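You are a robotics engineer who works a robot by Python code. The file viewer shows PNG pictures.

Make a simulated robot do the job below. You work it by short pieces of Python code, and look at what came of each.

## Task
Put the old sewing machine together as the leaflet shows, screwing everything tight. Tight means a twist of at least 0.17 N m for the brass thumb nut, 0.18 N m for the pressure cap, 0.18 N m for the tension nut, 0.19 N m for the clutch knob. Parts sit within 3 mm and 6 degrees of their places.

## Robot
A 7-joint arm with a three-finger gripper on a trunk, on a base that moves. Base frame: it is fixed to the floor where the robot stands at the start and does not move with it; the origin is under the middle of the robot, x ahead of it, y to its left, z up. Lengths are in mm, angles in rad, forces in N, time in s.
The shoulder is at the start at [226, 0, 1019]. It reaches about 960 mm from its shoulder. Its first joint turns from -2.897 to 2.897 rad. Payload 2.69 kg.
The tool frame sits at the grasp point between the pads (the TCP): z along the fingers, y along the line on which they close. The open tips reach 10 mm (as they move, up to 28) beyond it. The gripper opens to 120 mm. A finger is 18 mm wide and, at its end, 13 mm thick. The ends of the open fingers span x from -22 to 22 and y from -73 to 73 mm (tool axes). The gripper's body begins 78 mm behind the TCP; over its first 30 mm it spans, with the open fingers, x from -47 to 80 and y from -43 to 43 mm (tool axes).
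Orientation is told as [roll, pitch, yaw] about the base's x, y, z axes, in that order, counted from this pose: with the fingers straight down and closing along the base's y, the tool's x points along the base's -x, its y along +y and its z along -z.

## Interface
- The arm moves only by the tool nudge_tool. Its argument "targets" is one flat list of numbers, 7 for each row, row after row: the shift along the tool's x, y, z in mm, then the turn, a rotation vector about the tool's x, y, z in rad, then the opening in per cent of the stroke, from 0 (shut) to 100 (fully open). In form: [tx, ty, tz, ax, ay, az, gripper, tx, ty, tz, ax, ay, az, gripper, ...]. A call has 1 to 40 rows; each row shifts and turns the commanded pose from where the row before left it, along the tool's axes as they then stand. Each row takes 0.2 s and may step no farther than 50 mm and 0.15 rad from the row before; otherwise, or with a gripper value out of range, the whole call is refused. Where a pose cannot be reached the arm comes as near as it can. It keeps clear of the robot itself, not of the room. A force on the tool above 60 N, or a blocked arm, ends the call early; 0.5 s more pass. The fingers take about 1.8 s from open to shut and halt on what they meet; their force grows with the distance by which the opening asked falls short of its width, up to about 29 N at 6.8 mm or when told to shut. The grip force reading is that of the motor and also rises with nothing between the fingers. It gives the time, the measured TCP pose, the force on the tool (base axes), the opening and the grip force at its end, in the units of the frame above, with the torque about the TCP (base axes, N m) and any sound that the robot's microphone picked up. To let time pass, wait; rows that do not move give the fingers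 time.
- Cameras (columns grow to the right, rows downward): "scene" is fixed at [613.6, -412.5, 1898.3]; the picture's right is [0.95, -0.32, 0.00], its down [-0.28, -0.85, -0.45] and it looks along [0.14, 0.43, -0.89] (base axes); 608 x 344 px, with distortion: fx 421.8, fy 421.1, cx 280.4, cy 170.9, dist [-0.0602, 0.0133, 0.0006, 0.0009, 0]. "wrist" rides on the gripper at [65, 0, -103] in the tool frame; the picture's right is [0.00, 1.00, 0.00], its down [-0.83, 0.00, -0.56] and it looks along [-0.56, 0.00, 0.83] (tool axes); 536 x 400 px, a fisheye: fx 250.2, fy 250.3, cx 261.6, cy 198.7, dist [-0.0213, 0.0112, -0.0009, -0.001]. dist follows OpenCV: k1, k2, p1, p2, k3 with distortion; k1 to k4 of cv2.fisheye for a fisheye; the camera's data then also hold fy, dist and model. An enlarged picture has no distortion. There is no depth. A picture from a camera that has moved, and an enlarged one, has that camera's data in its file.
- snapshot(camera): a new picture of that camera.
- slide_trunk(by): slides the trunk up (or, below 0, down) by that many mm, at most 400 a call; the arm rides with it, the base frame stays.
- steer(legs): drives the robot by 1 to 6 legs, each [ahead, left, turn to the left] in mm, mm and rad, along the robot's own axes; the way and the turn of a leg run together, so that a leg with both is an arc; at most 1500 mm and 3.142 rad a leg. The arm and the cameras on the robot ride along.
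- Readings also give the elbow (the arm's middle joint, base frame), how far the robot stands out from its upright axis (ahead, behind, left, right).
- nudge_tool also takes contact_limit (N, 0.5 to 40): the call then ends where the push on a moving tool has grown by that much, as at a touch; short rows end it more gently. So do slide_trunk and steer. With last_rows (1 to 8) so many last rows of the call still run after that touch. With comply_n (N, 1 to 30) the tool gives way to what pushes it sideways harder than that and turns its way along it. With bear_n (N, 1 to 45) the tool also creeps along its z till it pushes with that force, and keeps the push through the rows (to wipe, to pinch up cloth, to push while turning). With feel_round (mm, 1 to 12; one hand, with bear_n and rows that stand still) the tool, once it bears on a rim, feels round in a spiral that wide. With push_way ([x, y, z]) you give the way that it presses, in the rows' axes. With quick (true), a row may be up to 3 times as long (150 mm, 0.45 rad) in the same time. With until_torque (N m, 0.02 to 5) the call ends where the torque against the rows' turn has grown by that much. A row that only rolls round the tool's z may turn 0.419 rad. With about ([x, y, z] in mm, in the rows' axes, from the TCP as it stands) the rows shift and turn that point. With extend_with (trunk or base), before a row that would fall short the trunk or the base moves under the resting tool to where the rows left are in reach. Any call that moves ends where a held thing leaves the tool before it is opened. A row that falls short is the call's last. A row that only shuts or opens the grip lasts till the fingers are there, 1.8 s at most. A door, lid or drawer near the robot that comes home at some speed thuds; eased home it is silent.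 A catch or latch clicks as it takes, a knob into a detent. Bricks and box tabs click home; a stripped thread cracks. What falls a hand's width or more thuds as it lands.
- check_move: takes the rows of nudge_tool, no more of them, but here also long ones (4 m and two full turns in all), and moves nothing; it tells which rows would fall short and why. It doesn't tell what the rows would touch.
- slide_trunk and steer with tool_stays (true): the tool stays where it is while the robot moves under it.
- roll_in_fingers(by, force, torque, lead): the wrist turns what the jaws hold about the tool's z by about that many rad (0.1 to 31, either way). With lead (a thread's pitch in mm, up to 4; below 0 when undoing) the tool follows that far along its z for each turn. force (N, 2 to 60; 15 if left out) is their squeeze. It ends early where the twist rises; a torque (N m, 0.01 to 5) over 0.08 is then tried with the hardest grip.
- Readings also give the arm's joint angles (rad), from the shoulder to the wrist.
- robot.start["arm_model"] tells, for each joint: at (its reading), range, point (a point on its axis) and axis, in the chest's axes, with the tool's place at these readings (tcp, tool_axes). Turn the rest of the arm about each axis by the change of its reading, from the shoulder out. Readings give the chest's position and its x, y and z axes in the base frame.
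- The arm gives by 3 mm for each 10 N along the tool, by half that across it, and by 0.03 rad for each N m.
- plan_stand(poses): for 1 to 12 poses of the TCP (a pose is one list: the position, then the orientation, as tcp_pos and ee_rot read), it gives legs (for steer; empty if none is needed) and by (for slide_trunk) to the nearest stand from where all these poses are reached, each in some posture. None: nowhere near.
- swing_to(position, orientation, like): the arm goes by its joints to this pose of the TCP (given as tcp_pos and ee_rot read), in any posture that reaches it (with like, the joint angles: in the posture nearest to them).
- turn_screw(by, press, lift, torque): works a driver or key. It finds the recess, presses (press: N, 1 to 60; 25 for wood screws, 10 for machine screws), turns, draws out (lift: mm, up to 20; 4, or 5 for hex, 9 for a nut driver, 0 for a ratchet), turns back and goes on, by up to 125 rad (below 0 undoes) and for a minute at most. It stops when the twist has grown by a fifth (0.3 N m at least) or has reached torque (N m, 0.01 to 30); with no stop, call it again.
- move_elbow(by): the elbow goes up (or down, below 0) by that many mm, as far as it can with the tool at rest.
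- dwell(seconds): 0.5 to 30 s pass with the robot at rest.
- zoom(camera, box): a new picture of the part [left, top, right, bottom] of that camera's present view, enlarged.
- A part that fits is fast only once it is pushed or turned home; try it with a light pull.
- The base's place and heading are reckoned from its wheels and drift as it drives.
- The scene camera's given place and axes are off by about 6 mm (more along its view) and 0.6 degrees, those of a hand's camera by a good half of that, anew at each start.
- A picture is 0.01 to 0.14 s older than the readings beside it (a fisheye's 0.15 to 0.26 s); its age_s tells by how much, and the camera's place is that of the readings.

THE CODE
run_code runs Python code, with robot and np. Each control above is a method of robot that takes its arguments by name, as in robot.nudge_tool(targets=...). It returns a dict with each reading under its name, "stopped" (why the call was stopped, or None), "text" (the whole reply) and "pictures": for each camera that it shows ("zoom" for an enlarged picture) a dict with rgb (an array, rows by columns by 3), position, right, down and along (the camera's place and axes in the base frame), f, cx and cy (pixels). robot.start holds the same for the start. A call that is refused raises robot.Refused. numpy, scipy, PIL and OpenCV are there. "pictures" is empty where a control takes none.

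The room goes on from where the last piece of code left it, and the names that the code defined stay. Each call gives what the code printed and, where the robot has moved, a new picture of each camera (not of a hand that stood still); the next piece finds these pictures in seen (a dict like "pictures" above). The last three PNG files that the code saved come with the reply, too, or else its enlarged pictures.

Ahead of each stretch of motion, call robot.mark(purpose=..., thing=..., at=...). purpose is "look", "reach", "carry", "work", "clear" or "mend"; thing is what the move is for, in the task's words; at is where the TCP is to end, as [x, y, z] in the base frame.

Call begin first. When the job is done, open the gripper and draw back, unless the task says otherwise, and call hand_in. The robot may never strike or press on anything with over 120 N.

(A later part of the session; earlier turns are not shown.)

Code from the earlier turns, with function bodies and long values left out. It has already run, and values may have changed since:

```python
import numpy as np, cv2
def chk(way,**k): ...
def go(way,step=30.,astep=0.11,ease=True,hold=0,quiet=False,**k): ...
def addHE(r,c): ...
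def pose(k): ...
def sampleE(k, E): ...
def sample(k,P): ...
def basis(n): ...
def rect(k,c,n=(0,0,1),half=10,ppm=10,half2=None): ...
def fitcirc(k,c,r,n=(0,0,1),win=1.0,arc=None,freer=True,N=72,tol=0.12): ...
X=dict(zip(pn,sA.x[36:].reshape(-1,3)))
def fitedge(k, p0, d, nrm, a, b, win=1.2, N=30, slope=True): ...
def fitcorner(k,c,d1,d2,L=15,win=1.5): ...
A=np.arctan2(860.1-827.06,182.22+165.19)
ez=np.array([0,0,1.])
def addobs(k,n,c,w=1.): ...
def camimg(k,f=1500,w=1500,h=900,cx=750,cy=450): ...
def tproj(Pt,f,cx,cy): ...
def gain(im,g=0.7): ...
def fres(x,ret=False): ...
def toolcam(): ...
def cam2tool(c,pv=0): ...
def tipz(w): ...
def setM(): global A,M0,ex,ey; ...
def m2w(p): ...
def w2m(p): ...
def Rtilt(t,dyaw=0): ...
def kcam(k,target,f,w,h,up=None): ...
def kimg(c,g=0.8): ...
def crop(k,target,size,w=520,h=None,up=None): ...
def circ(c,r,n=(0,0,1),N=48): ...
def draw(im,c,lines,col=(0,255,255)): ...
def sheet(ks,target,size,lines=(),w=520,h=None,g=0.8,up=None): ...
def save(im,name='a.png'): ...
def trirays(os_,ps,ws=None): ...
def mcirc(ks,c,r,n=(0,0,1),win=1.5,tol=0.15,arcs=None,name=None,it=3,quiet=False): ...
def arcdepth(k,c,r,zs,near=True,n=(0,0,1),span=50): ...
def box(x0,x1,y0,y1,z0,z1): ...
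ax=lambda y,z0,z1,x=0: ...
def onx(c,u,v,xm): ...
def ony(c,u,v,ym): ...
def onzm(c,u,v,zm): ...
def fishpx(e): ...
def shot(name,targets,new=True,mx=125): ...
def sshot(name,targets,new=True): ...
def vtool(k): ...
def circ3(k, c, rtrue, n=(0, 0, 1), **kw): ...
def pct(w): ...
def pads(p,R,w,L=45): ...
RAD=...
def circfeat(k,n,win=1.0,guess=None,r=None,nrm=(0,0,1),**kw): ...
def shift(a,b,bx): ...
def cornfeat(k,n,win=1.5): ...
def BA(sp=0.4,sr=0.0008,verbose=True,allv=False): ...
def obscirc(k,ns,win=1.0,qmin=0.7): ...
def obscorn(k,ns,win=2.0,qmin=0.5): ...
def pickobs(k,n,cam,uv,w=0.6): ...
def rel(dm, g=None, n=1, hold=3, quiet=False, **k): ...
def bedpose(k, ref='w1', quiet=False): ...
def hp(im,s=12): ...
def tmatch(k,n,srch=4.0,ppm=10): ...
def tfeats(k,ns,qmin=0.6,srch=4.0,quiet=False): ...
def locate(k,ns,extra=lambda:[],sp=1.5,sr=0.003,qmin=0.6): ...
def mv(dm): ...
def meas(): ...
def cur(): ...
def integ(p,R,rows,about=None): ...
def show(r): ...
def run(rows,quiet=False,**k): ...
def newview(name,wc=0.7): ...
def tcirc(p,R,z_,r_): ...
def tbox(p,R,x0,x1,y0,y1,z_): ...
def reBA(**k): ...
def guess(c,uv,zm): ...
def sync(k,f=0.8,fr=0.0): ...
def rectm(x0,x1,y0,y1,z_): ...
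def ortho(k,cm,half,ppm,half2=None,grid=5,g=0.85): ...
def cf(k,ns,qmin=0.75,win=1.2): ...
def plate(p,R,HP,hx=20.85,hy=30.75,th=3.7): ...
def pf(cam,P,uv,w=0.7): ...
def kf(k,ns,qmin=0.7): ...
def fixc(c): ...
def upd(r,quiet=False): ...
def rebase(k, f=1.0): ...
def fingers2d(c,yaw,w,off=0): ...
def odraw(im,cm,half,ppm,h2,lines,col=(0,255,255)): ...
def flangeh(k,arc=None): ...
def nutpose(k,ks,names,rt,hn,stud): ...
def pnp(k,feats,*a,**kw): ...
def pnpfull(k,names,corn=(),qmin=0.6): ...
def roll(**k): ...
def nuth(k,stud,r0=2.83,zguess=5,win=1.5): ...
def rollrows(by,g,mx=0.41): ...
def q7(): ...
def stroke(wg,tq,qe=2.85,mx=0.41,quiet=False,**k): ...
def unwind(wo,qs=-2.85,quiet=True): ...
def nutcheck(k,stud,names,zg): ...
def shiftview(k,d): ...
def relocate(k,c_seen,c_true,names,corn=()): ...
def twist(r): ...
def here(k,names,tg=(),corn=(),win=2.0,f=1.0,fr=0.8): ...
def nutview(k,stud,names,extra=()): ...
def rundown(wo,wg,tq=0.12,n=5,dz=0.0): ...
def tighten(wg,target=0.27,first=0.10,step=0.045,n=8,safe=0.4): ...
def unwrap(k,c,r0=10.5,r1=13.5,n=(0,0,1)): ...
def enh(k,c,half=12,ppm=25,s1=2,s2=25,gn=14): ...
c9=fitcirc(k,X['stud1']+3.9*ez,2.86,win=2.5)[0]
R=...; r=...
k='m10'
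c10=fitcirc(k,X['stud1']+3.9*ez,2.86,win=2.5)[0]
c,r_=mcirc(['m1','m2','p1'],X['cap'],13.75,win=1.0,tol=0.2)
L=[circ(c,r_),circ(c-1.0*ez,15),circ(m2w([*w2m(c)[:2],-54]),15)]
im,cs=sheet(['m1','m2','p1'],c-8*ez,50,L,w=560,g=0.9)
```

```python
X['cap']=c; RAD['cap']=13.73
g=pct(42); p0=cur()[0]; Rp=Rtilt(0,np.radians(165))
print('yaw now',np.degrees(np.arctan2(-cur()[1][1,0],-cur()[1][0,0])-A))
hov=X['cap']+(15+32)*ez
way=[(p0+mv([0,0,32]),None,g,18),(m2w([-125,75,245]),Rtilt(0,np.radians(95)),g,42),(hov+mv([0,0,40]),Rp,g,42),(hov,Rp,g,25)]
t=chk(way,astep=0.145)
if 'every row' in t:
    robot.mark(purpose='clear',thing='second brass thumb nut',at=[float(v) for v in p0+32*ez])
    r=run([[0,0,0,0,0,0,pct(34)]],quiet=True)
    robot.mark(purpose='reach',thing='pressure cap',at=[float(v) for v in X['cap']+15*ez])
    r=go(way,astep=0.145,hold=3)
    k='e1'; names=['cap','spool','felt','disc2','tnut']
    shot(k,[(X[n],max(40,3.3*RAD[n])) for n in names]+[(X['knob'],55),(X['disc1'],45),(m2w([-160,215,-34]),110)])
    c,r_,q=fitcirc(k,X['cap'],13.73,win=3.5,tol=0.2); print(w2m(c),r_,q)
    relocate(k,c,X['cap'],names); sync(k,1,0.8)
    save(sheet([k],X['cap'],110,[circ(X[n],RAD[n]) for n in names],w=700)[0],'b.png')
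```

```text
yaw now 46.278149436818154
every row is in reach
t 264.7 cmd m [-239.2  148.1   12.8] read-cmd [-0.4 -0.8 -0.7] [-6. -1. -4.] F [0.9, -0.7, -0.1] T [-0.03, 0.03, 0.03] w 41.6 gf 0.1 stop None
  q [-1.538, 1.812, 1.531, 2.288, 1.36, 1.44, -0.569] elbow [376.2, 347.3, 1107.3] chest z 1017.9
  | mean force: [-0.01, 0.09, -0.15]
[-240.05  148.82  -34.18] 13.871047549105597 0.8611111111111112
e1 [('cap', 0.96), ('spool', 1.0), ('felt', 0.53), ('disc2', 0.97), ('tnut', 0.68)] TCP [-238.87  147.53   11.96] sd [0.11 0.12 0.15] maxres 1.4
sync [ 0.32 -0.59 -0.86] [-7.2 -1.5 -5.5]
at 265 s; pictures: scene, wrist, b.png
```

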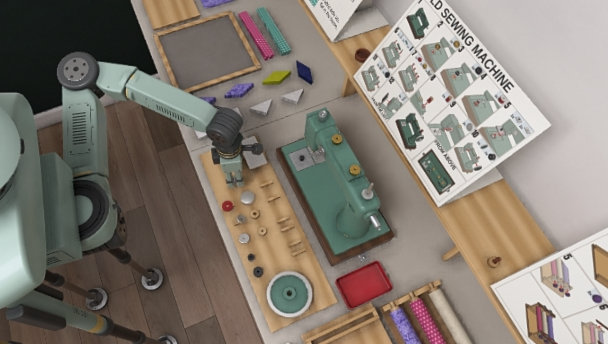

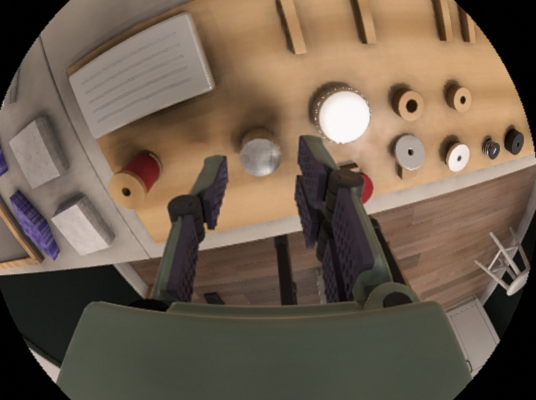

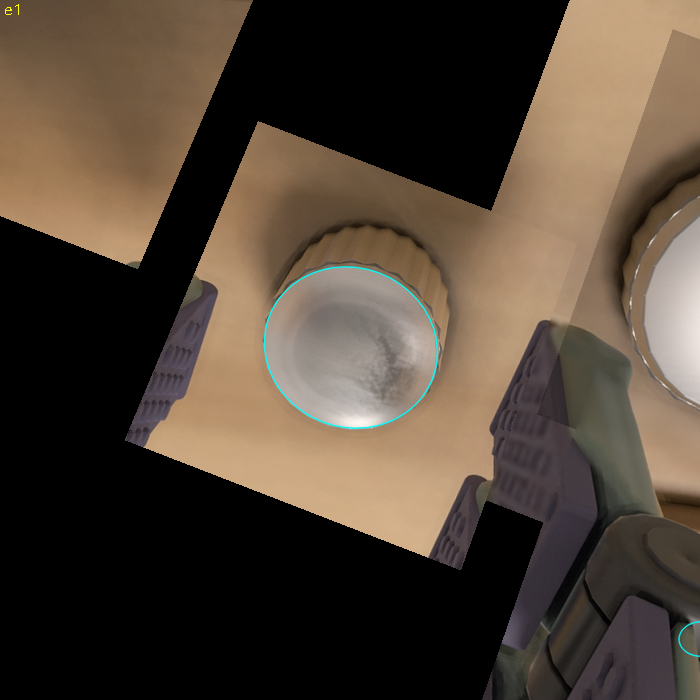

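```python
Rp=Rtilt(0,np.radians(180)); hc=np.array([-0.2,0.6,15.0]); tp=X['cap']-Rp@hc; g=pct(38)
r=go([(tp+16*ez,Rp,g,12),(tp,Rp,g,9)],hold=2)
k='e2'; names=['cap','spool','disc2']
shot(k,[(X[n],max(40,3.3*RAD[n])) for n in names]+[(X['knob'],55),(X['disc1'],45),(m2w([-160,215,-34]),110)])
pnp(k,cf(k,names,win=2.2,qmin=0.5),3,0.005,quiet=True); p,R=pnpfull(k,names); print(R.T@(X['cap']-p)); sync(k,1,0.7)
```

```text
t 266.4 cmd m [-239.   148.7  -19.2] read-cmd [-0.6  1.1  1.1] [ 3. -4.  1.] F [-0.3, 0.5, 0.4] T [0.01, 0.0, -0.02] w 38.9 gf 0.1 stop None
  q [-1.522, 1.806, 1.623, 2.299, 1.433, 1.377, -0.853] elbow [381.8, 348.1, 1100.6] chest z 1017.9
  | mean force: [0.42, 0.03, -0.06]
e2 [('cap', 0.99), ('spool', 1.0), ('disc2', 1.0)] TCP [-238.59  148.92  -19.  ] sd [0.13 0.09 0.14] maxres 8.6
[-0.64  0.83 15.17]
sync [0.4  0.2  0.18] [ 2.2 -2.4  1.4]
at 266 s; pictures: scene, wrist, 962_zoom.png, 963_zoom.png, 964_zoom.png
```

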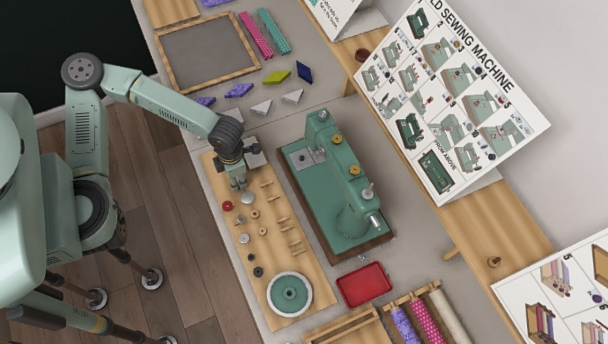

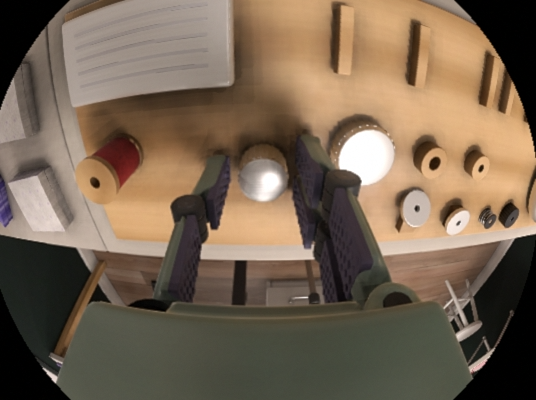

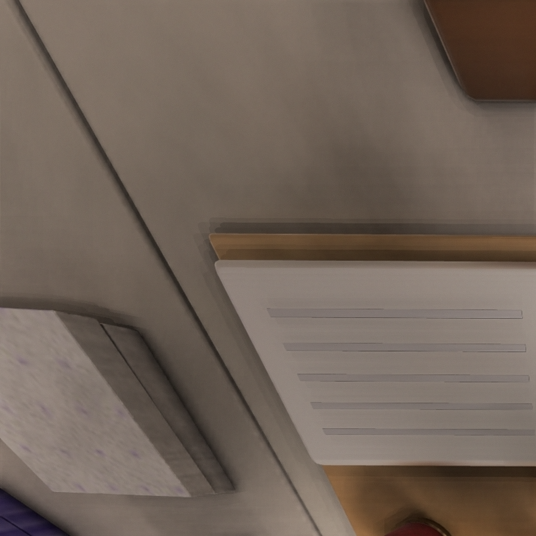

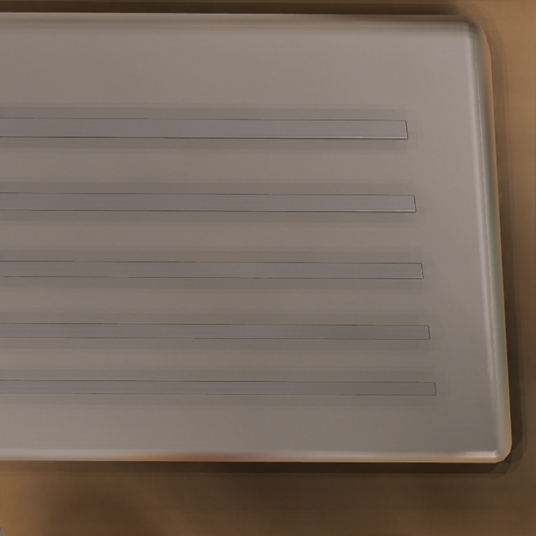

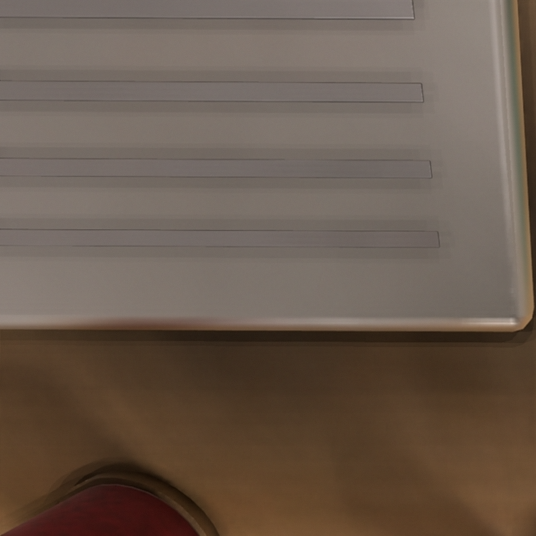

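```python
g=pct(22); r=run([[0,0,0,0,0,0,g]])
Rn=Rtilt(0,np.radians(305)); hc=np.array([-0.2,0.6,15.1]); tp=X['tube']+23.5*ez-Rn@hc; p0=cur()[0]
way=[(p0+mv([0,0,40]),Rp,g,20),(m2w([-200,140,160]),Rtilt(0,np.radians(225)),g,42),(m2w([-90,122,275]),Rtilt(0,np.radians(272)),g,42),(tp+mv([0,0,26]),Rn,g,35),(tp,Rn,g,10)]
t=chk(way,astep=0.145)
if 'every row' in t:
    robot.mark(purpose='carry',thing='pressure cap',at=[float(v) for v in tp-8*ez])
    r=go(way,astep=0.145,hold=3)
    k='e3'; names=['nut1','nut2','felt','disc2','spool','hub']
    shot(k,[(X['tube']+12*ez,55)]+[(X[n],max(40,3.3*RAD[n])) for n in names]+[(X['bedFL'],30),(X['tstud'],60)])
    pnp(k,cf(k,names,win=2.5,qmin=0.5),3,0.005,quiet=True); p,R=pnpfull(k,names,['bedFL'])
    c,q=circ3(k,p+R@hc,13.73,win=1.2,tol=0.15); print('in hand',R.T@(c-p),q); c2,r2,q2=fitcirc(k,p+R@hc,13.73,win=1.2,tol=0.15); print(R.T@(c2-p),r2,q2,w2m(c2)-w2m(X['tube']),R[:,2])
    sshot('s34',[X['tube']+10*ez]); L=[circ(c2,13.73),circ(X['tube'],9.83),circ(c2-19.8*ez,15)]+[circ(X[n],RAD[n]) for n in names]
    save(np.hstack([sheet([k],X['tube']+12*ez,55,L,w=700)[0],sheet(['s34'],X['tube']+10*ez,80,L,w=700)[0]]),'a.png')
```

```text
t 267.6 cmd m [-238.6  148.9  -19. ] read-cmd [-0.9  1.   0.9] [ 1. -2.  0.] F [-0.2, -0.2, -0.6] T [-0.01, -0.01, -0.01] w 27.9 gf 17.1 stop None
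  q [-1.522, 1.806, 1.623, 2.299, 1.433, 1.377, -0.853] elbow [381.8, 348.1, 1100.6] chest z 1017.9
  | mean force: [0.38, -0.06, 0.06]
every row is in reach
t 272.5 cmd m [ -1.4 112.  247.7] read-cmd [-0.7  2.1  1. ] [-1. -2. -0.] F [0.2, 0.5, -0.9] T [-0.01, -0.02, 0.02] w 27.9 gf 16.8 stop None
  q [-0.817, 2.091, 1.546, 1.091, 1.107, 1.819, -2.616] elbow [566.7, 205.4, 1198.3] chest z 1018.1
  | mean force: [0.11, -0.26, -0.57]
e3 [('nut1', 0.5), ('nut2', 0.54), ('felt', 0.99), ('disc2', 0.97), ('spool', 0.0), ('hub', 0.97)] TCP [ -1.69 112.14 247.93] sd [0.67 0.61 1.21] maxres 0.2
in hand [ 1.91  0.82 11.26] 0.6388888888888888
[-0.28  0.89 15.1 ] 14.180979956653816 0.6388888888888888 [-0.02  0.2  23.69] [ 0. -0. -1.]
at 273 s; pictures: scene, wrist, a.png
```

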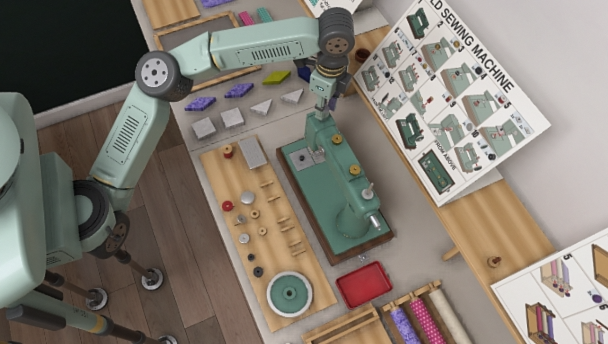

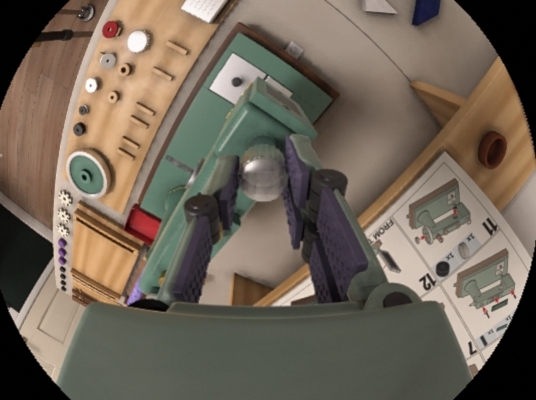

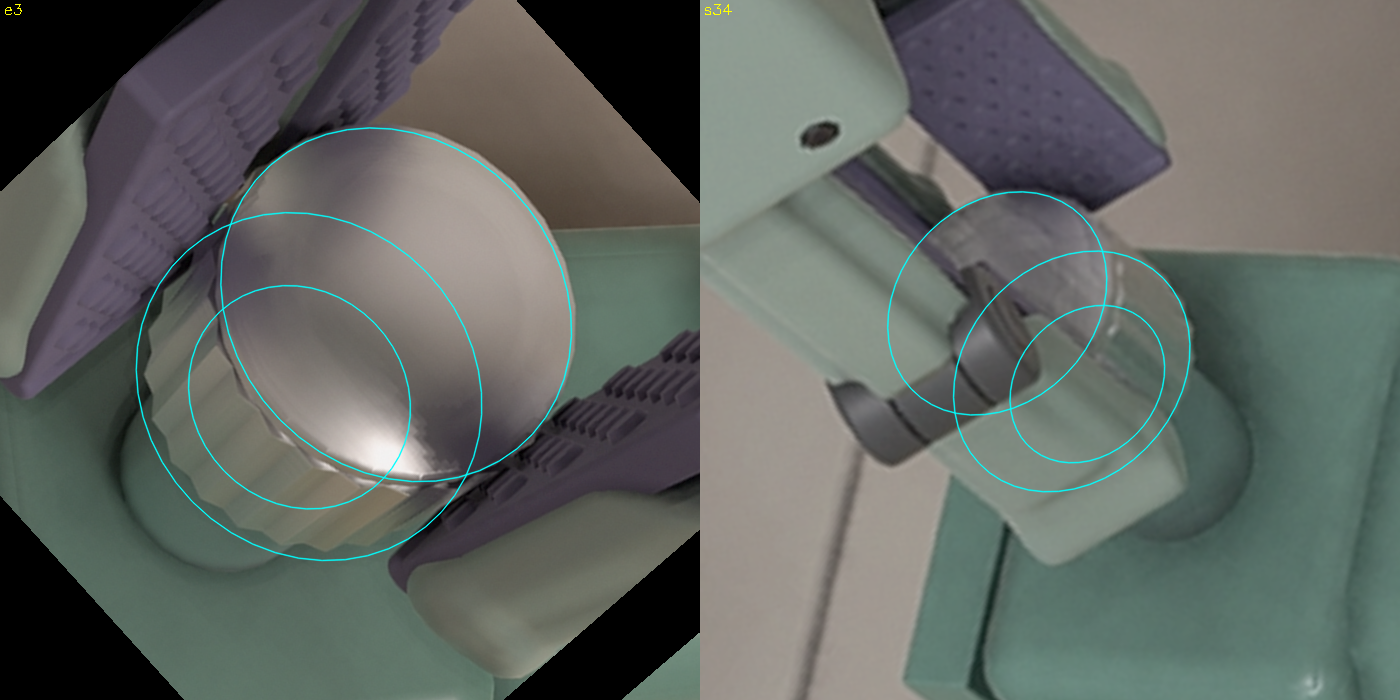

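```python
for kk in ('u10','m6','m7','u3'):
    try: print(kk,arcdepth(kk,X['tube'],9.83,(-27,-18)))
    except Exception as e: print(kk,e)
shot('e3',[(X['tnut'],50),(X['tspring'],50),(X['knob'],60),(m2w([-44,115,0]),70),(m2w([30,146,186]),60),(m2w([-29,146,186]),60),(X['bedBL'],30)],new=False)
Lb=[circ(X['tube']-23.1*ez,9.83)]
ims=[sheet([kk],X['tube']-20*ez,50,Lb,w=500)[0] for kk in ('u10','m6','e3')]
save(np.hstack(ims),'b.png')
```

```text
u10 [(-24.8, 2.9), (-24.15, 1.3), (-22.55, 0.8)]
m6 [(-24.85, 2.4), (-23.45, 1.1), (-24.15, 1.1)]
m7 [(-24.85, 4.6), (-24.25, 2.5), (-23.2, 1.3)]
u3 [(-26.85, 0.0), (-26.8, 0.0), (-26.75, 0.0)]
at 273 s; pictures: b.png
```

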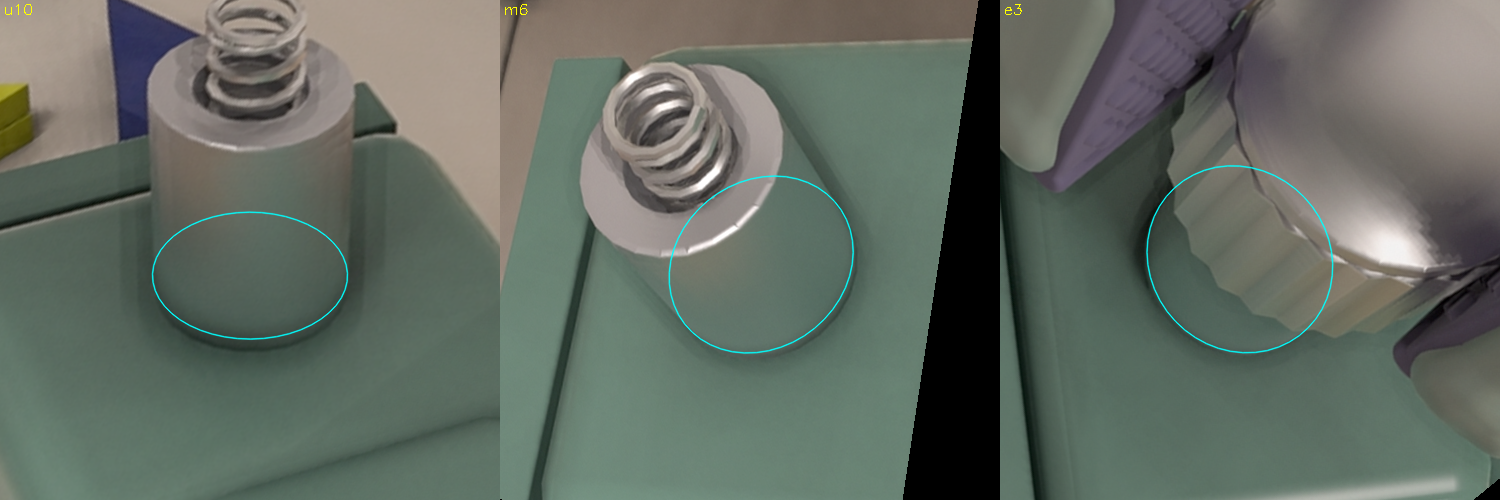

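```python
k='e3'; X['tubeB']=X['tube']-24.8*ez
def arcof(k,c,span=60,n=(0,0,1),near=True):
    e1,e2,n=basis(n); v=pose(k)[0]-c; a0=np.degrees(np.arctan2(v@e2,v@e1))+(0 if near else 180); return (a0-span,a0+span)
for it in range(2):
    cb,rb,qb=fitcirc(k,X['tubeB'],9.83,arc=arcof(k,X['tubeB'],65),freer=False,win=1.2); o,Rc=pose(k); v=(cb-o)@Rc
    print('foot',w2m(cb)-w2m(X['tubeB']),qb)
    fe=cf(k,['felt','disc2','hub','tnut'],qmin=0.6)+kf(k,['bedFL','bedBL','recFL','recBL'])
    s=pnp(k,fe+[(X['tubeB'],v/np.linalg.norm(v),0.5,None)],2,0.005,quiet=True); print(len(fe),np.abs(s.fun[6:]).max())
p,R=vtool(k); print('TCP',w2m(p))
c2,r2,q2=fitcirc(k,p+R@hc,13.73,win=0.8,tol=0.1,arc=arcof(k,p+R@hc,60),freer=False); print(R.T@(c2-p),r2,q2,w2m(c2)-w2m(X['tube']),R[:,2])
c3,r3,q3=fitcirc('e2',X['cap'],13.73,win=0.8,tol=0.1,arc=arcof('e2',X['cap'],60),freer=False); print(w2m(c3)-w2m(X['cap']),q3)
L=[circ(c2,13.73),circ(X['tubeB'],9.83),circ(c2-19.8*ez,14.6)]
save(np.hstack([sheet([k],X['tube']+5*ez,55,L,w=750)[0],sheet(['e2'],X['cap']-12*ez,55,[circ(c3,13.73),circ(c3-19.8*ez,14.6)],w=750)[0]]),'a.png')
```

```text
foot [ 0.32 -0.29  0.  ] 0.7916666666666666
8 4.377144660807657
foot [ 0.04 -0.18  0.  ] 0.7916666666666666
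7 4.365328622493238
TCP [ -2.33 112.51 248.79]
[ 0.3   0.89 15.1 ] 13.72995305657927 0.7083333333333334 [-0.96  1.05 24.56] [ 0.01 -0.   -1.  ]
[ 0.69 -0.03  0.  ] 0.875
at 273 s; pictures: a.png
```

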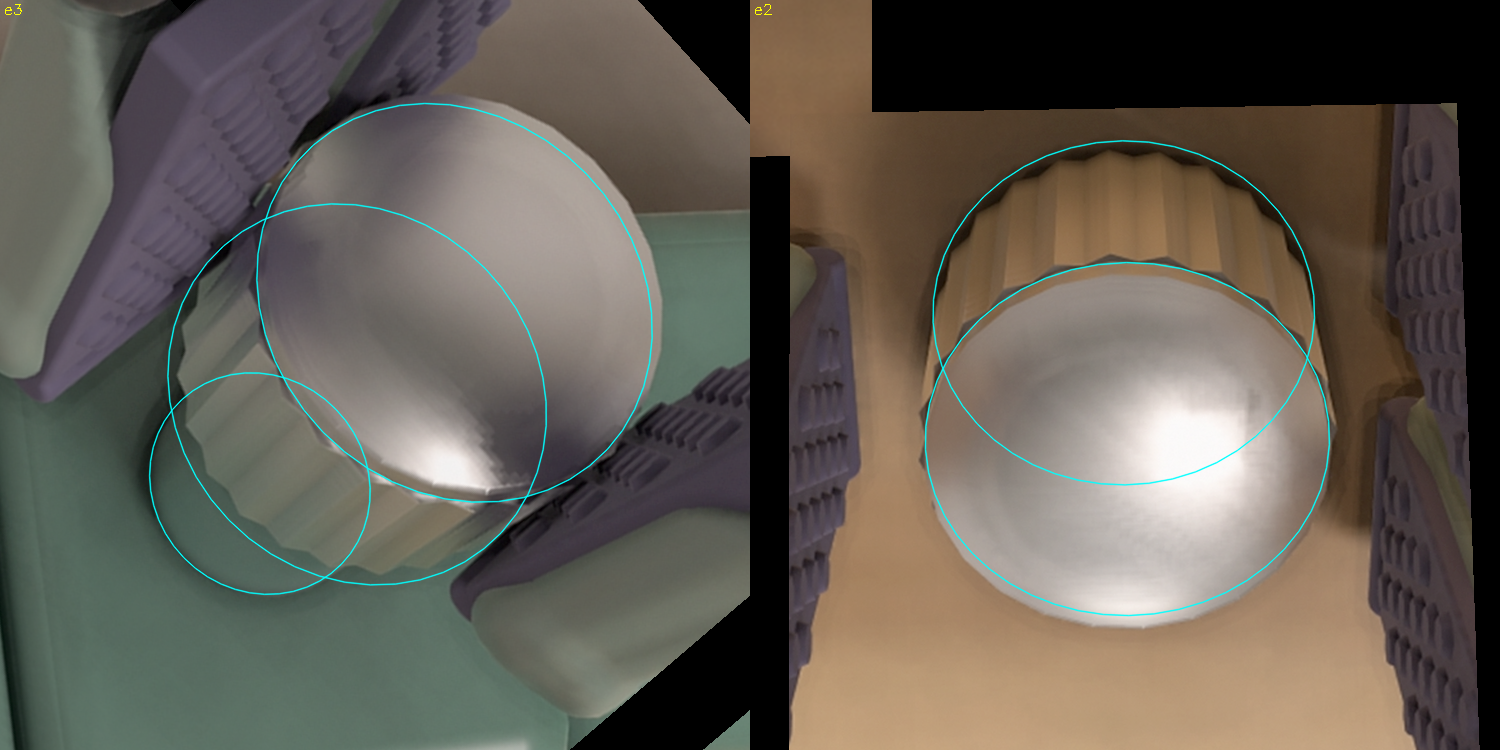

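```python
sync('e3',1,0.8); hc=np.array([-0.4,0.87,15.1])
tp=X['tube']+21.5*ez-Rn@hc
r=go([(tp,Rn,g,3),(tp-13*ez,Rn,g,2.6)],ease=False,hold=3,contact_limit=4)
def capview(k,names=('felt','disc2','hub','tnut'),corn=('bedFL',)):
    shot(k,[(X['tube'],60)]+[(X[n],max(40,3.3*RAD[n])) for n in names]+[(X[n],30) for n in corn])
    pnp(k,cf(k,names,win=2.5,qmin=0.5),3,0.005,quiet=True)
    for it in range(2):
        cb,rb,qb=fitcirc(k,X['tubeB'],9.83,arc=arcof(k,X['tubeB'],55),freer=False,win=1.5); o,Rc=pose(k); v=(cb-o)@Rc
        fe=cf(k,names,qmin=0.6)+kf(k,corn)+([(X['tubeB'],v/np.linalg.norm(v),0.5,None)] if qb>0.6 else [])
        s=pnp(k,fe,2,0.005,quiet=True)
    p,R=vtool(k); c,r_,q=fitcirc(k,p+R@hc,13.73,win=0.8,tol=0.12,arc=arcof(k,p+R@hc,70,near=False),freer=False)
    print(k,'n',len(fe),'foot q %.2f'%qb,'TCP',w2m(p),'cap in hand',R.T@(c-p),round(q,2),'cap-tube',w2m(c)-w2m(X['tube']),R[:,2]); return c
c=capview('e4'); save(sheet(['e4'],X['tube'],60,[circ(c,13.73),circ(X['tubeB'],9.83)],w=700)[0],'b.png')
```

```text
sync [-0.98  0.51  1.05] [-1.6 -5.  -0.2]
t 273.6 cmd m [ -1.7 110.5 245.1] read-cmd [0. 0. 0.] [0. 0. 0.] F [-0.6, -0.8, 1.5] T [0.01, -0.02, -0.03] w 27.9 gf 17.5 stop stopped in row 3: the force on the tool changed by as much as was asked; the commanded pose now lies on the row's line, as far along as the tool got
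  q [-0.812, 2.089, 1.553, 1.091, 1.108, 1.822, -2.618] elbow [569.4, 200.9, 1195.3] chest z 1018.1
  | stopped in row 3: the force on the tool changed by as much as was asked; the commanded pose now lies on the row's line, as far along as the tool got
e4 n 6 foot q 0.65 TCP [ -2.34 111.26 245.08] cap in hand [-0.88  0.92 15.1 ] 0.96 cap-tube [-0.41 -1.09 20.83] [-0.01  0.   -1.  ]
at 274 s; pictures: scene, wrist, b.png
```

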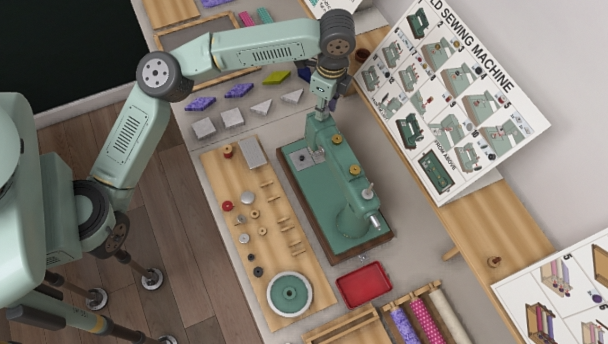

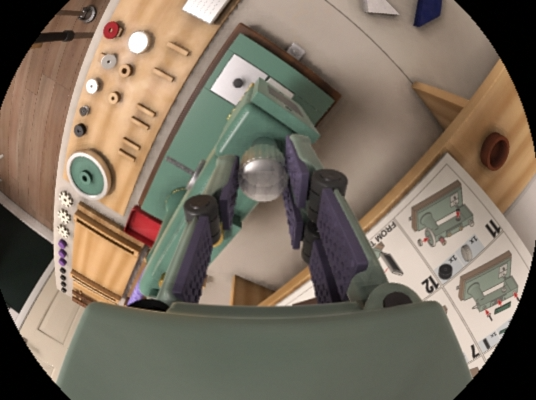

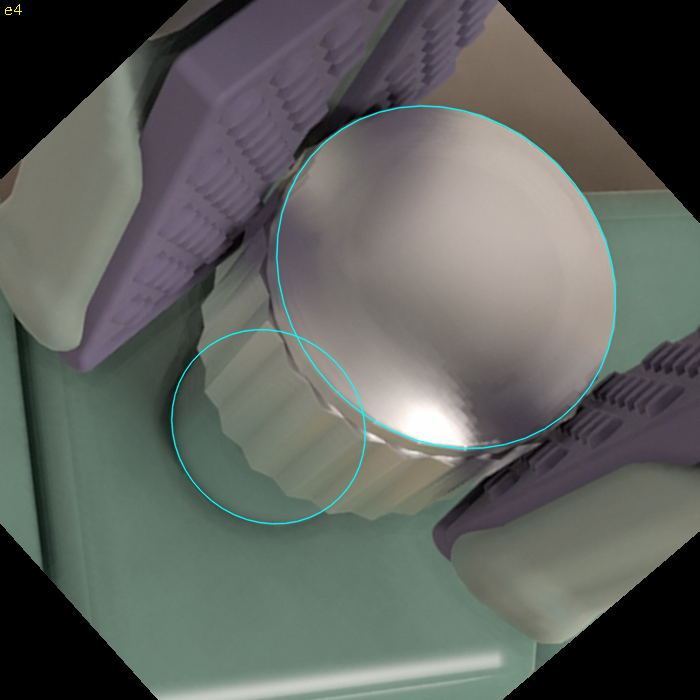

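```python
sync('e4',1,0.3)
d=cur()[1].T@mv([0.3,1.45,0])
r=run([[d[0],d[1],0,0,0,0,g]]+[[0,0,0,0,0,0,g]]*5,bear_n=3)
c=capview('e5'); save(sheet(['e5'],X['tube'],60,[circ(c,13.73),circ(X['tubeB'],9.83)],w=700)[0],'a.png')
```

```text
sync [-0.67  0.79  0.  ] [-0.2 -1.5  0. ]
t 275.1 cmd m [ -3.3 112.2 240.5] read-cmd [0. 0. 0.] [0. 0. 0.] F [0.7, -1.3, -0.5] T [-0.11, 0.07, -0.01] w 27.9 gf 16.8 stop None
  q [-0.819, 2.08, 1.555, 1.105, 1.11, 1.812, -2.62] elbow [569.6, 203.8, 1196.0] chest z 1018.2
  | mean force: [-0.51, -0.37, -0.43]
e5 n 6 foot q 0.69 TCP [ -1.92 112.67 240.53] cap in hand [-0.75  0.9  15.1 ] 0.99 cap-tube [-0.07  0.41 16.28] [-0.  0. -1.]
at 275 s; pictures: scene, wrist, a.png
```

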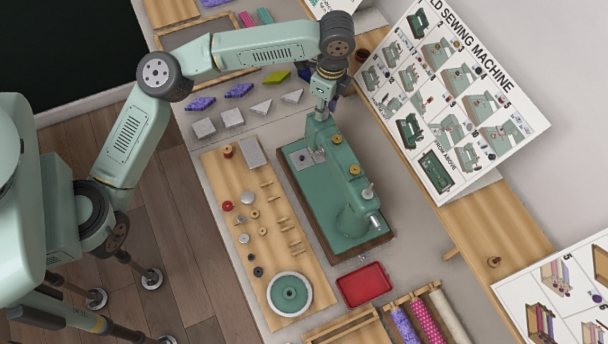

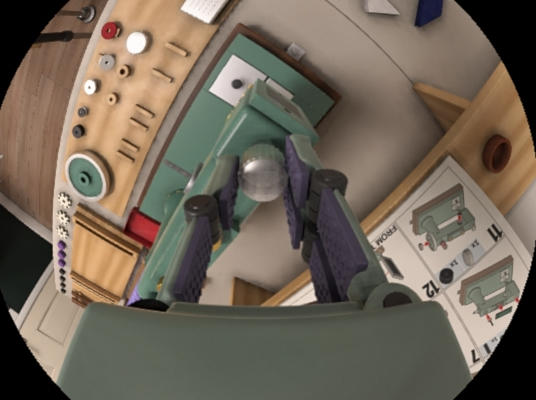

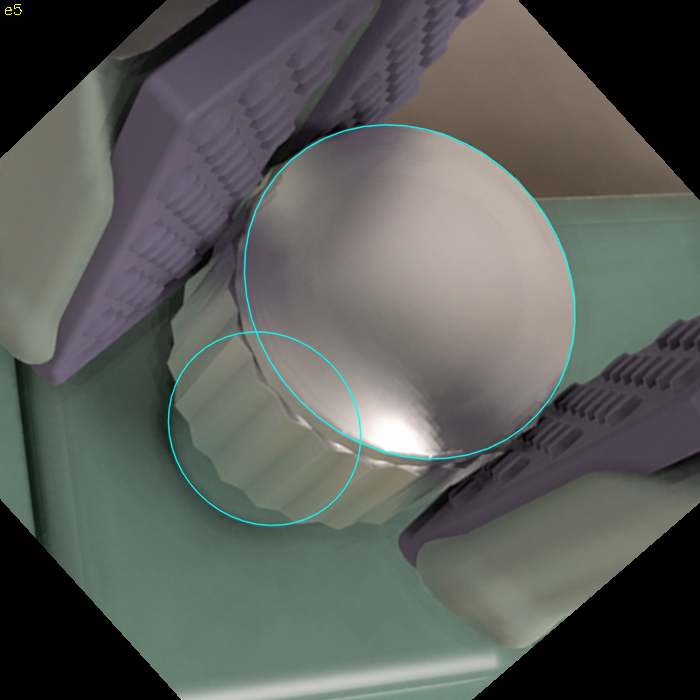

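```python
robot.mark(purpose='work',thing='pressure cap',at=[float(v) for v in cur()[0]-6*ez])
r=run([[0,0,0,0,0,0,g]]*2+rollrows(2.8-q7(),g,0.35)+[[0,0,0,0,0,0,g]]*2,bear_n=5,until_torque=0.12)
c=capview('e6',names=('nut1','nut2','pinF','pinT'),corn=()); save(sheet(['e6'],X['tube'],60,[circ(c,13.73),circ(X['tubeB'],9.83)],w=700)[0],'b.png')
```

```text
t 279.4 cmd m [ -0.6 111.  237.6] read-cmd [0. 0. 0.] [0. 0. 0.] F [-0.6, -1.1, 4.1] T [-0.09, 0.03, 0.03] w 27.6 gf 16.9 stop None
  q [-0.778, 1.873, 1.229, 1.107, 1.431, 2.009, 2.733] elbow [594.6, 216.3, 1136.8] chest z 1018.2
  | mean force: [1.33, -1.83, 4.03]
e6 n 5 foot q 0.62 TCP [ -1.23 111.6  238.66] cap in hand [-0.6   0.94 15.1 ] 0.96 cap-tube [ 0.12  0.3  14.42] [-0.01 -0.   -1.  ]
at 279 s; pictures: scene, wrist, b.png
```

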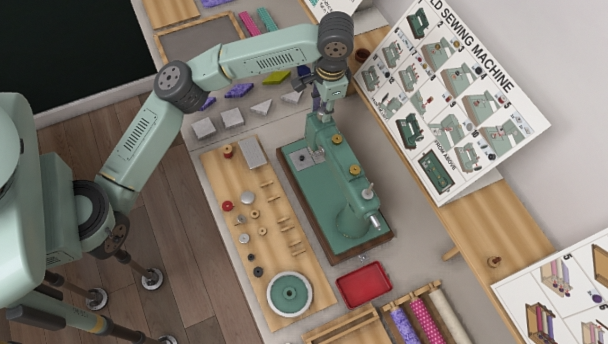

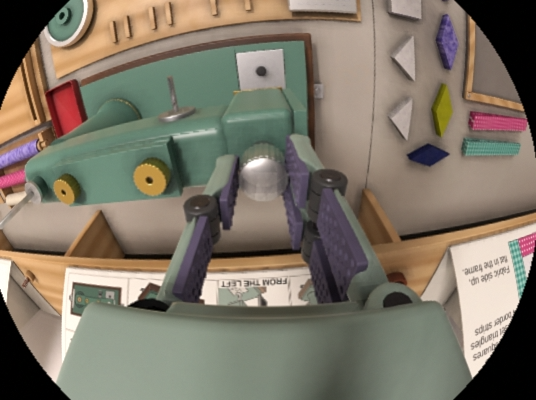

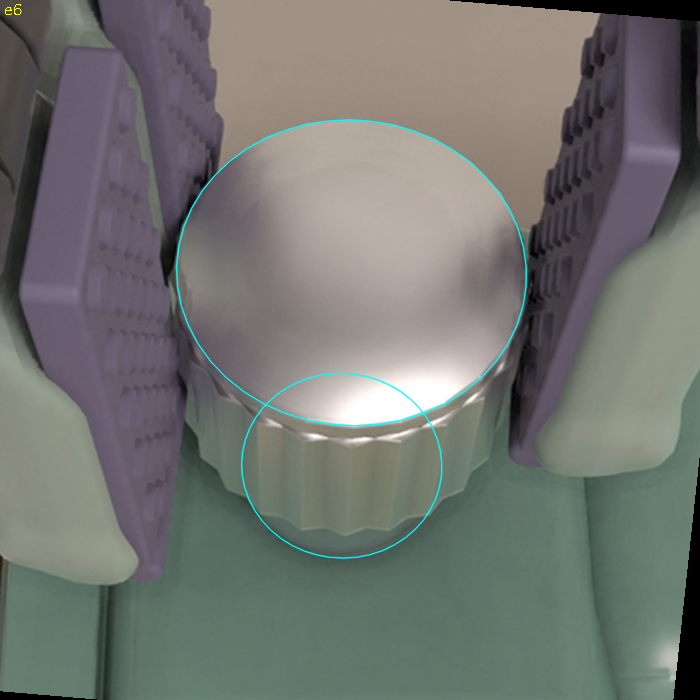

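```python
sync('e6',1,0.7)
r=unwind(38); g=pct(23.5)
r=run([[0,0,0,0,0,0,g]]+rollrows(2.8-q7(),g)+[[0,0,0,0,0,0,g]]*2,bear_n=3,until_torque=0.12)
c=capview('e7',names=('nut1','nut2','pinF','pinT'),corn=()); save(sheet(['e7'],X['tube'],60,[circ(c,13.73),circ(X['tubeB'],9.83)],w=700)[0],'a.png')
```

```text
sync [-0.61  0.65  1.02] [-0.4  1.   0.5]
t 287.6 cmd m [ -1.5 111.3 234.9] read-cmd [0. 0. 0.] [0. 0. 0.] F [0.1, -3.1, 2.2] T [-0.06, 0.02, 0.02] w 27.7 gf 14.1 stop None
  q [-0.789, 1.876, 1.246, 1.121, 1.415, 1.991, 2.712] elbow [594.9, 220.1, 1136.8] chest z 1018.5
  | mean force: [-0.22, -1.93, 2.61]
e7 n 3 foot q 0.60 TCP [ -0.81 111.51 234.  ] cap in hand [-0.52  0.52 15.1 ] 0.4 cap-tube [ 0.42 -0.24  9.75] [-0. -0. -1.]
at 288 s; pictures: scene, wrist, a.png
```

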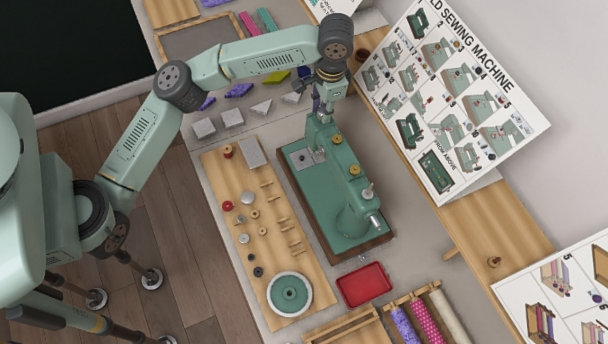

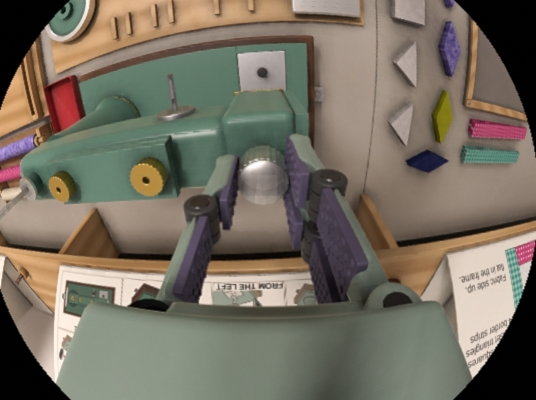

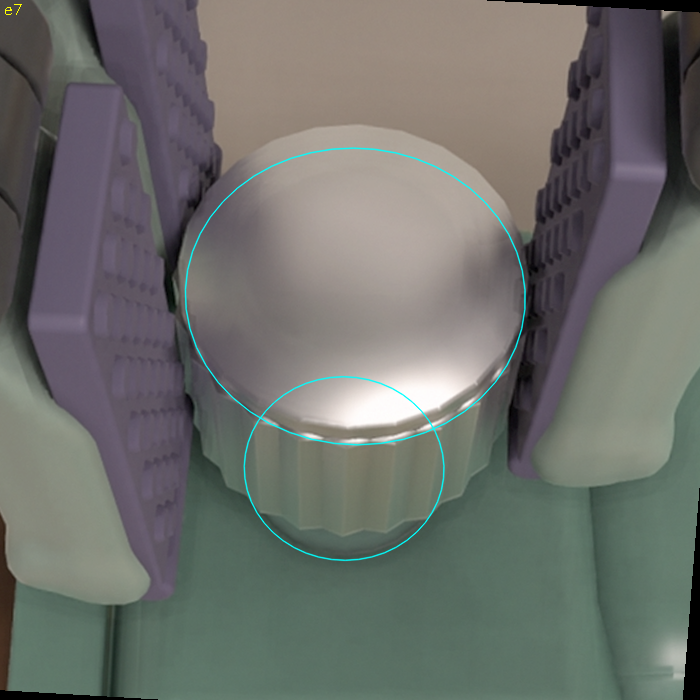

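```python
def caph(k,zg=13):
    c0=X['tube']+zg*ez; o=pose(k)[0]
    for it in range(2):
        c,r_,q=fitcirc(k,c0,13.73,win=2.0 if it==0 else 0.7,tol=0.12,arc=arcof(k,c0,70,near=False),freer=False); d=c-o
        t=((X['tube']-o)[:2]@d[:2])/(d[:2]@d[:2]); c0=o+t*d
    p,R=vtool(k); print(k,'q %.2f'%q,'cap-tube',w2m(c0)-w2m(X['tube']),'in hand',R.T@(c0-p),'TCP',w2m(p)); return c0
for k in ('e6','e7'):
    c,r_,q=fitcirc(k,X['nut1'],2.86,win=2.5); print(q); relocate(k,c,X['nut1'],['nut1','nut2','pinF','pinT']); caph(k,14)
L=[circ(X[n],RAD[n]) for n in ['nut1','nut2','pinF','pinT']]+[circ(X['tubeB'],9.83)]
save(np.vstack([np.hstack([sheet([k],X[n],s,L,w=380)[0] for n,s in (('nut1',30),('nut2',30),('pinF',40),('tube',60))]) for k in ('e6','e7')]),'b.png')
```

```text
1.0
e6 [('nut1', 1.0), ('nut2', 0.96), ('pinF', 0.97), ('pinT', 0.81)] TCP [ -0.81 111.32 238.02] sd [0.4 0.3 0.7] maxres 0.4
e6 q 0.99 cap-tube [ 0.    0.01 14.55] in hand [-0.04  0.91 14.33] TCP [ -0.81 111.32 238.02]
1.0
e7 [('nut1', 1.0), ('nut2', 0.99), ('pinF', 1.0), ('pinT', 0.0)] TCP [ -0.78 111.47 233.92] sd [0.45 0.35 0.77] maxres 0.4
e7 q 0.97 cap-tube [-0.   -0.01 13.72] in hand [-0.03  0.74 11.06] TCP [ -0.78 111.47 233.92]
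at 288 s; pictures: b.png
```

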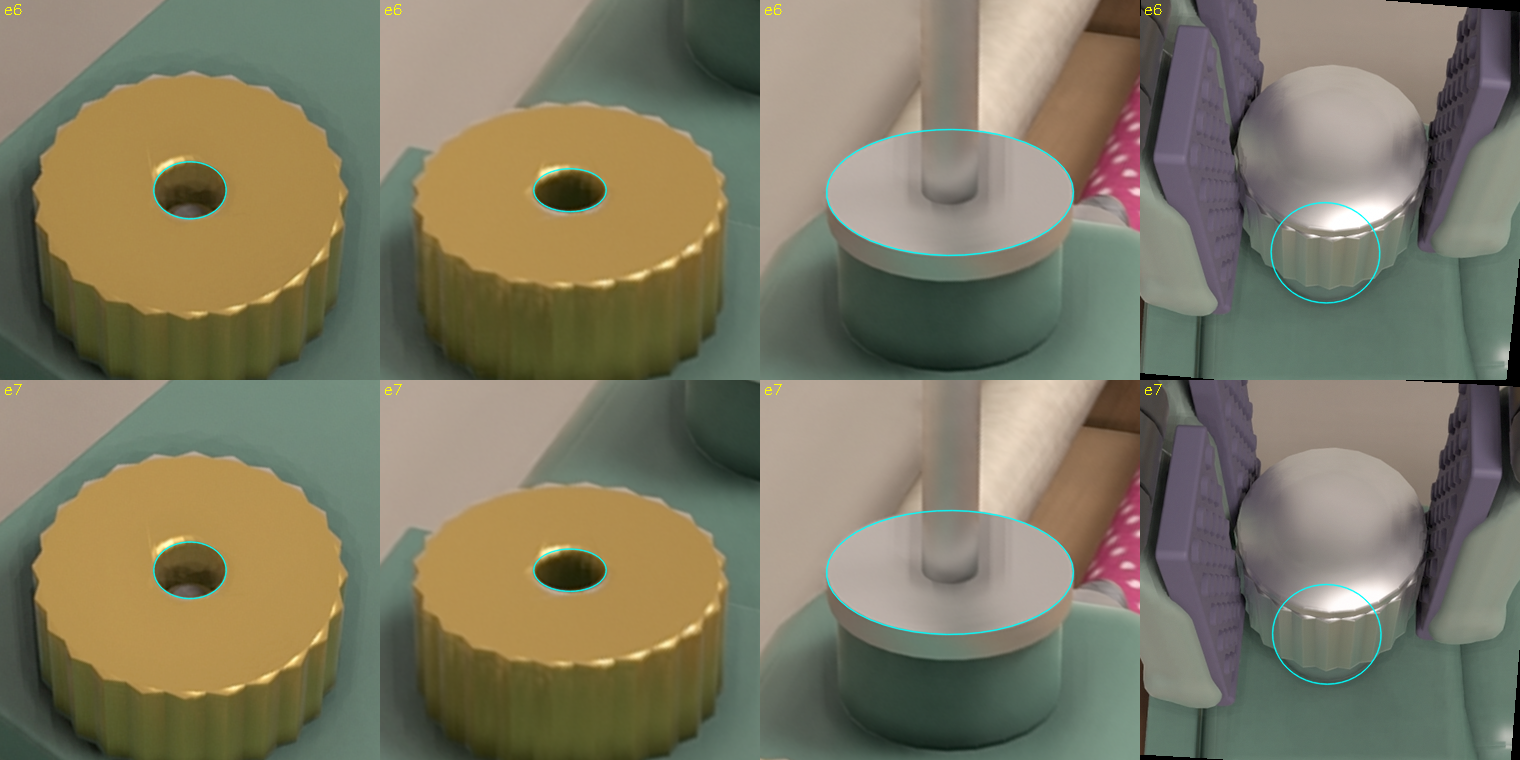

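```python
sync('e7',1,0.5)
r=rundown(38,24,n=4)
k='e8'; names=['nut1','nut2','pinF','felt','disc2','hub','spool']
shot(k,[(X['tube'],60)]+[(X[n],max(40,3.3*RAD[n])) for n in names])
```

```text
sync [ 0.71  0.15 -1.02] [-4.5 -0.5 12.9]
295.3 q7 2.773 w 27.8 gf 11.0 F [0.4, 0.6, -0.7] tw 0.04 None []
302.7 q7 2.779 w 27.4 gf 11.9 F [0.6, -0.3, 0.1] tw 0.03 None []
309.7 q7 0.984 w 27.6 gf 10.9 F [0.7, 1.5, 0.0] tw -0.01 stopped in row 12: the torque grew by the amount asked; the commanded pose is now the measured one []
at 310 s; pictures: scene, wrist, 1042_zoom.png, 1043_zoom.png, 1044_zoom.png
```

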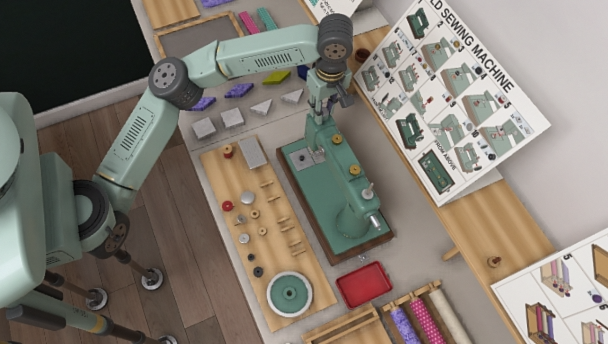

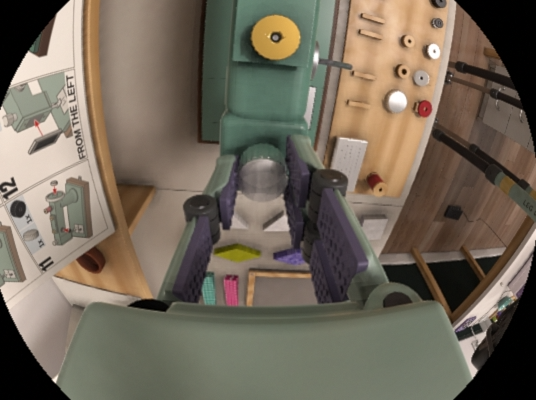

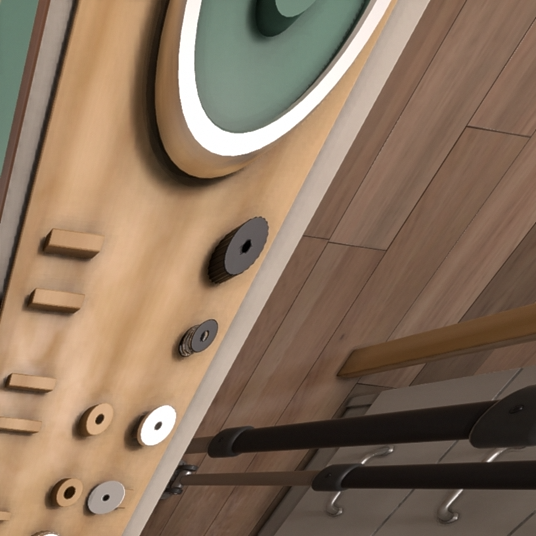

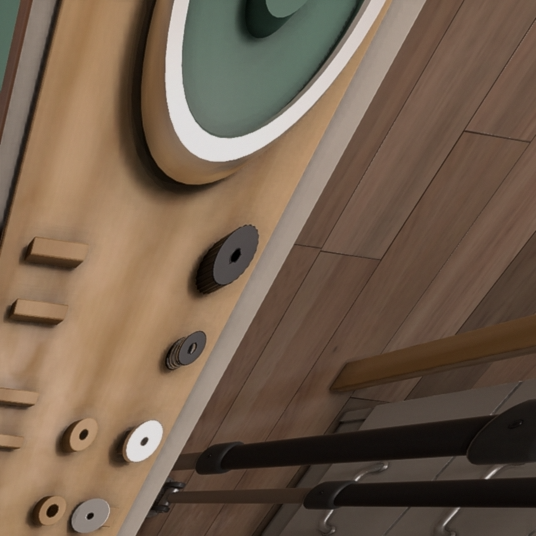

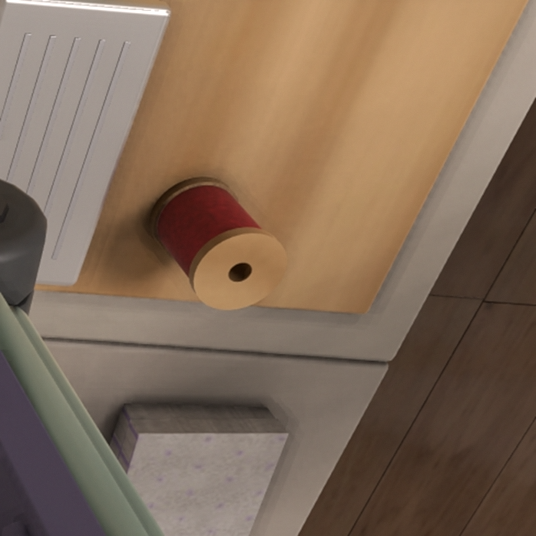

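```python
shot(k,[(X['tstud']+mv([15,0,0]),60),(X['tnut'],50),(X['disc1'],50)],new=False)
c,r_,q=fitcirc(k,X['nut1'],2.86,win=2.5); relocate(k,c,X['nut1'],['nut1','felt','disc2','spool','tnut']); c=caph(k,11.5); sync(k,1,0.5)
def tighten(target=0.26,bias=-1.2,n=7,step=0.06):
    rows=[[0,0,0,0,0,0,0],[bias,0,0,0,0,0.05,0],[0,0,0,0,0,0.06,0]]
    for i in range(n):
        r=run(rows,quiet=True); t=twist(r); R=cur()[1]
        print(r['time_s'],'q7',q7(),'twist %.2f'%t,'F',(R.T@r['force']).round(1),'w',r['gripper_width'],r['grasp_force'],r['stopped'],[l for l in r['text'].split('\n') if 'hear' in l or 'sound' in l or 'crack' in l])
        if t>=target or r['stopped'] or q7()>2.93: break
        rows=rollrows(step if t>0.12 else 2*step,0,0.06)
    return r
r=tighten()
```

```text
e8 [('nut1', 0.86), ('felt', 0.99), ('disc2', 1.0), ('spool', 1.0), ('tnut', 0.71)] TCP [ -0.16 112.52 232.94] sd [0.11 0.11 0.48] maxres 0.6
e8 q 0.96 cap-tube [ 0.23  0.02 10.85] in hand [ 0.27  0.39 12.95] TCP [ -0.16 112.52 232.94]
sync [-0.35  0.8  -1.19] [-1.1  0.7 -2.3]
310.9 q7 1.082 twist 0.14 F [-0.4 -2.9 -0.7] w 27.6 27.8 None []
311.3 q7 1.14 twist 0.19 F [-0.1 -0.  -0.3] w 27.6 28.0 None []
311.9 q7 1.203 twist 0.20 F [-0.5 -1.2  0.7] w 27.6 27.7 None []
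312.3 q7 1.257 twist 0.23 F [-0.1 -2.7 -0.2] w 27.6 27.6 None []
313.0 q7 1.325 twist 0.21 F [ 1.2 -2.4 -0.4] w 27.6 27.2 None []
313.5 q7 1.379 twist 0.21 F [ 2.6 -2.3 -1.5] w 27.6 27.3 None []
314.0 q7 1.445 twist 0.23 F [ 3.  -3.1 -0.3] w 27.6 27.8 None []
at 314 s; pictures: scene, wrist, 1046_zoom.png, 1047_zoom.png, 1048_zoom.png
```

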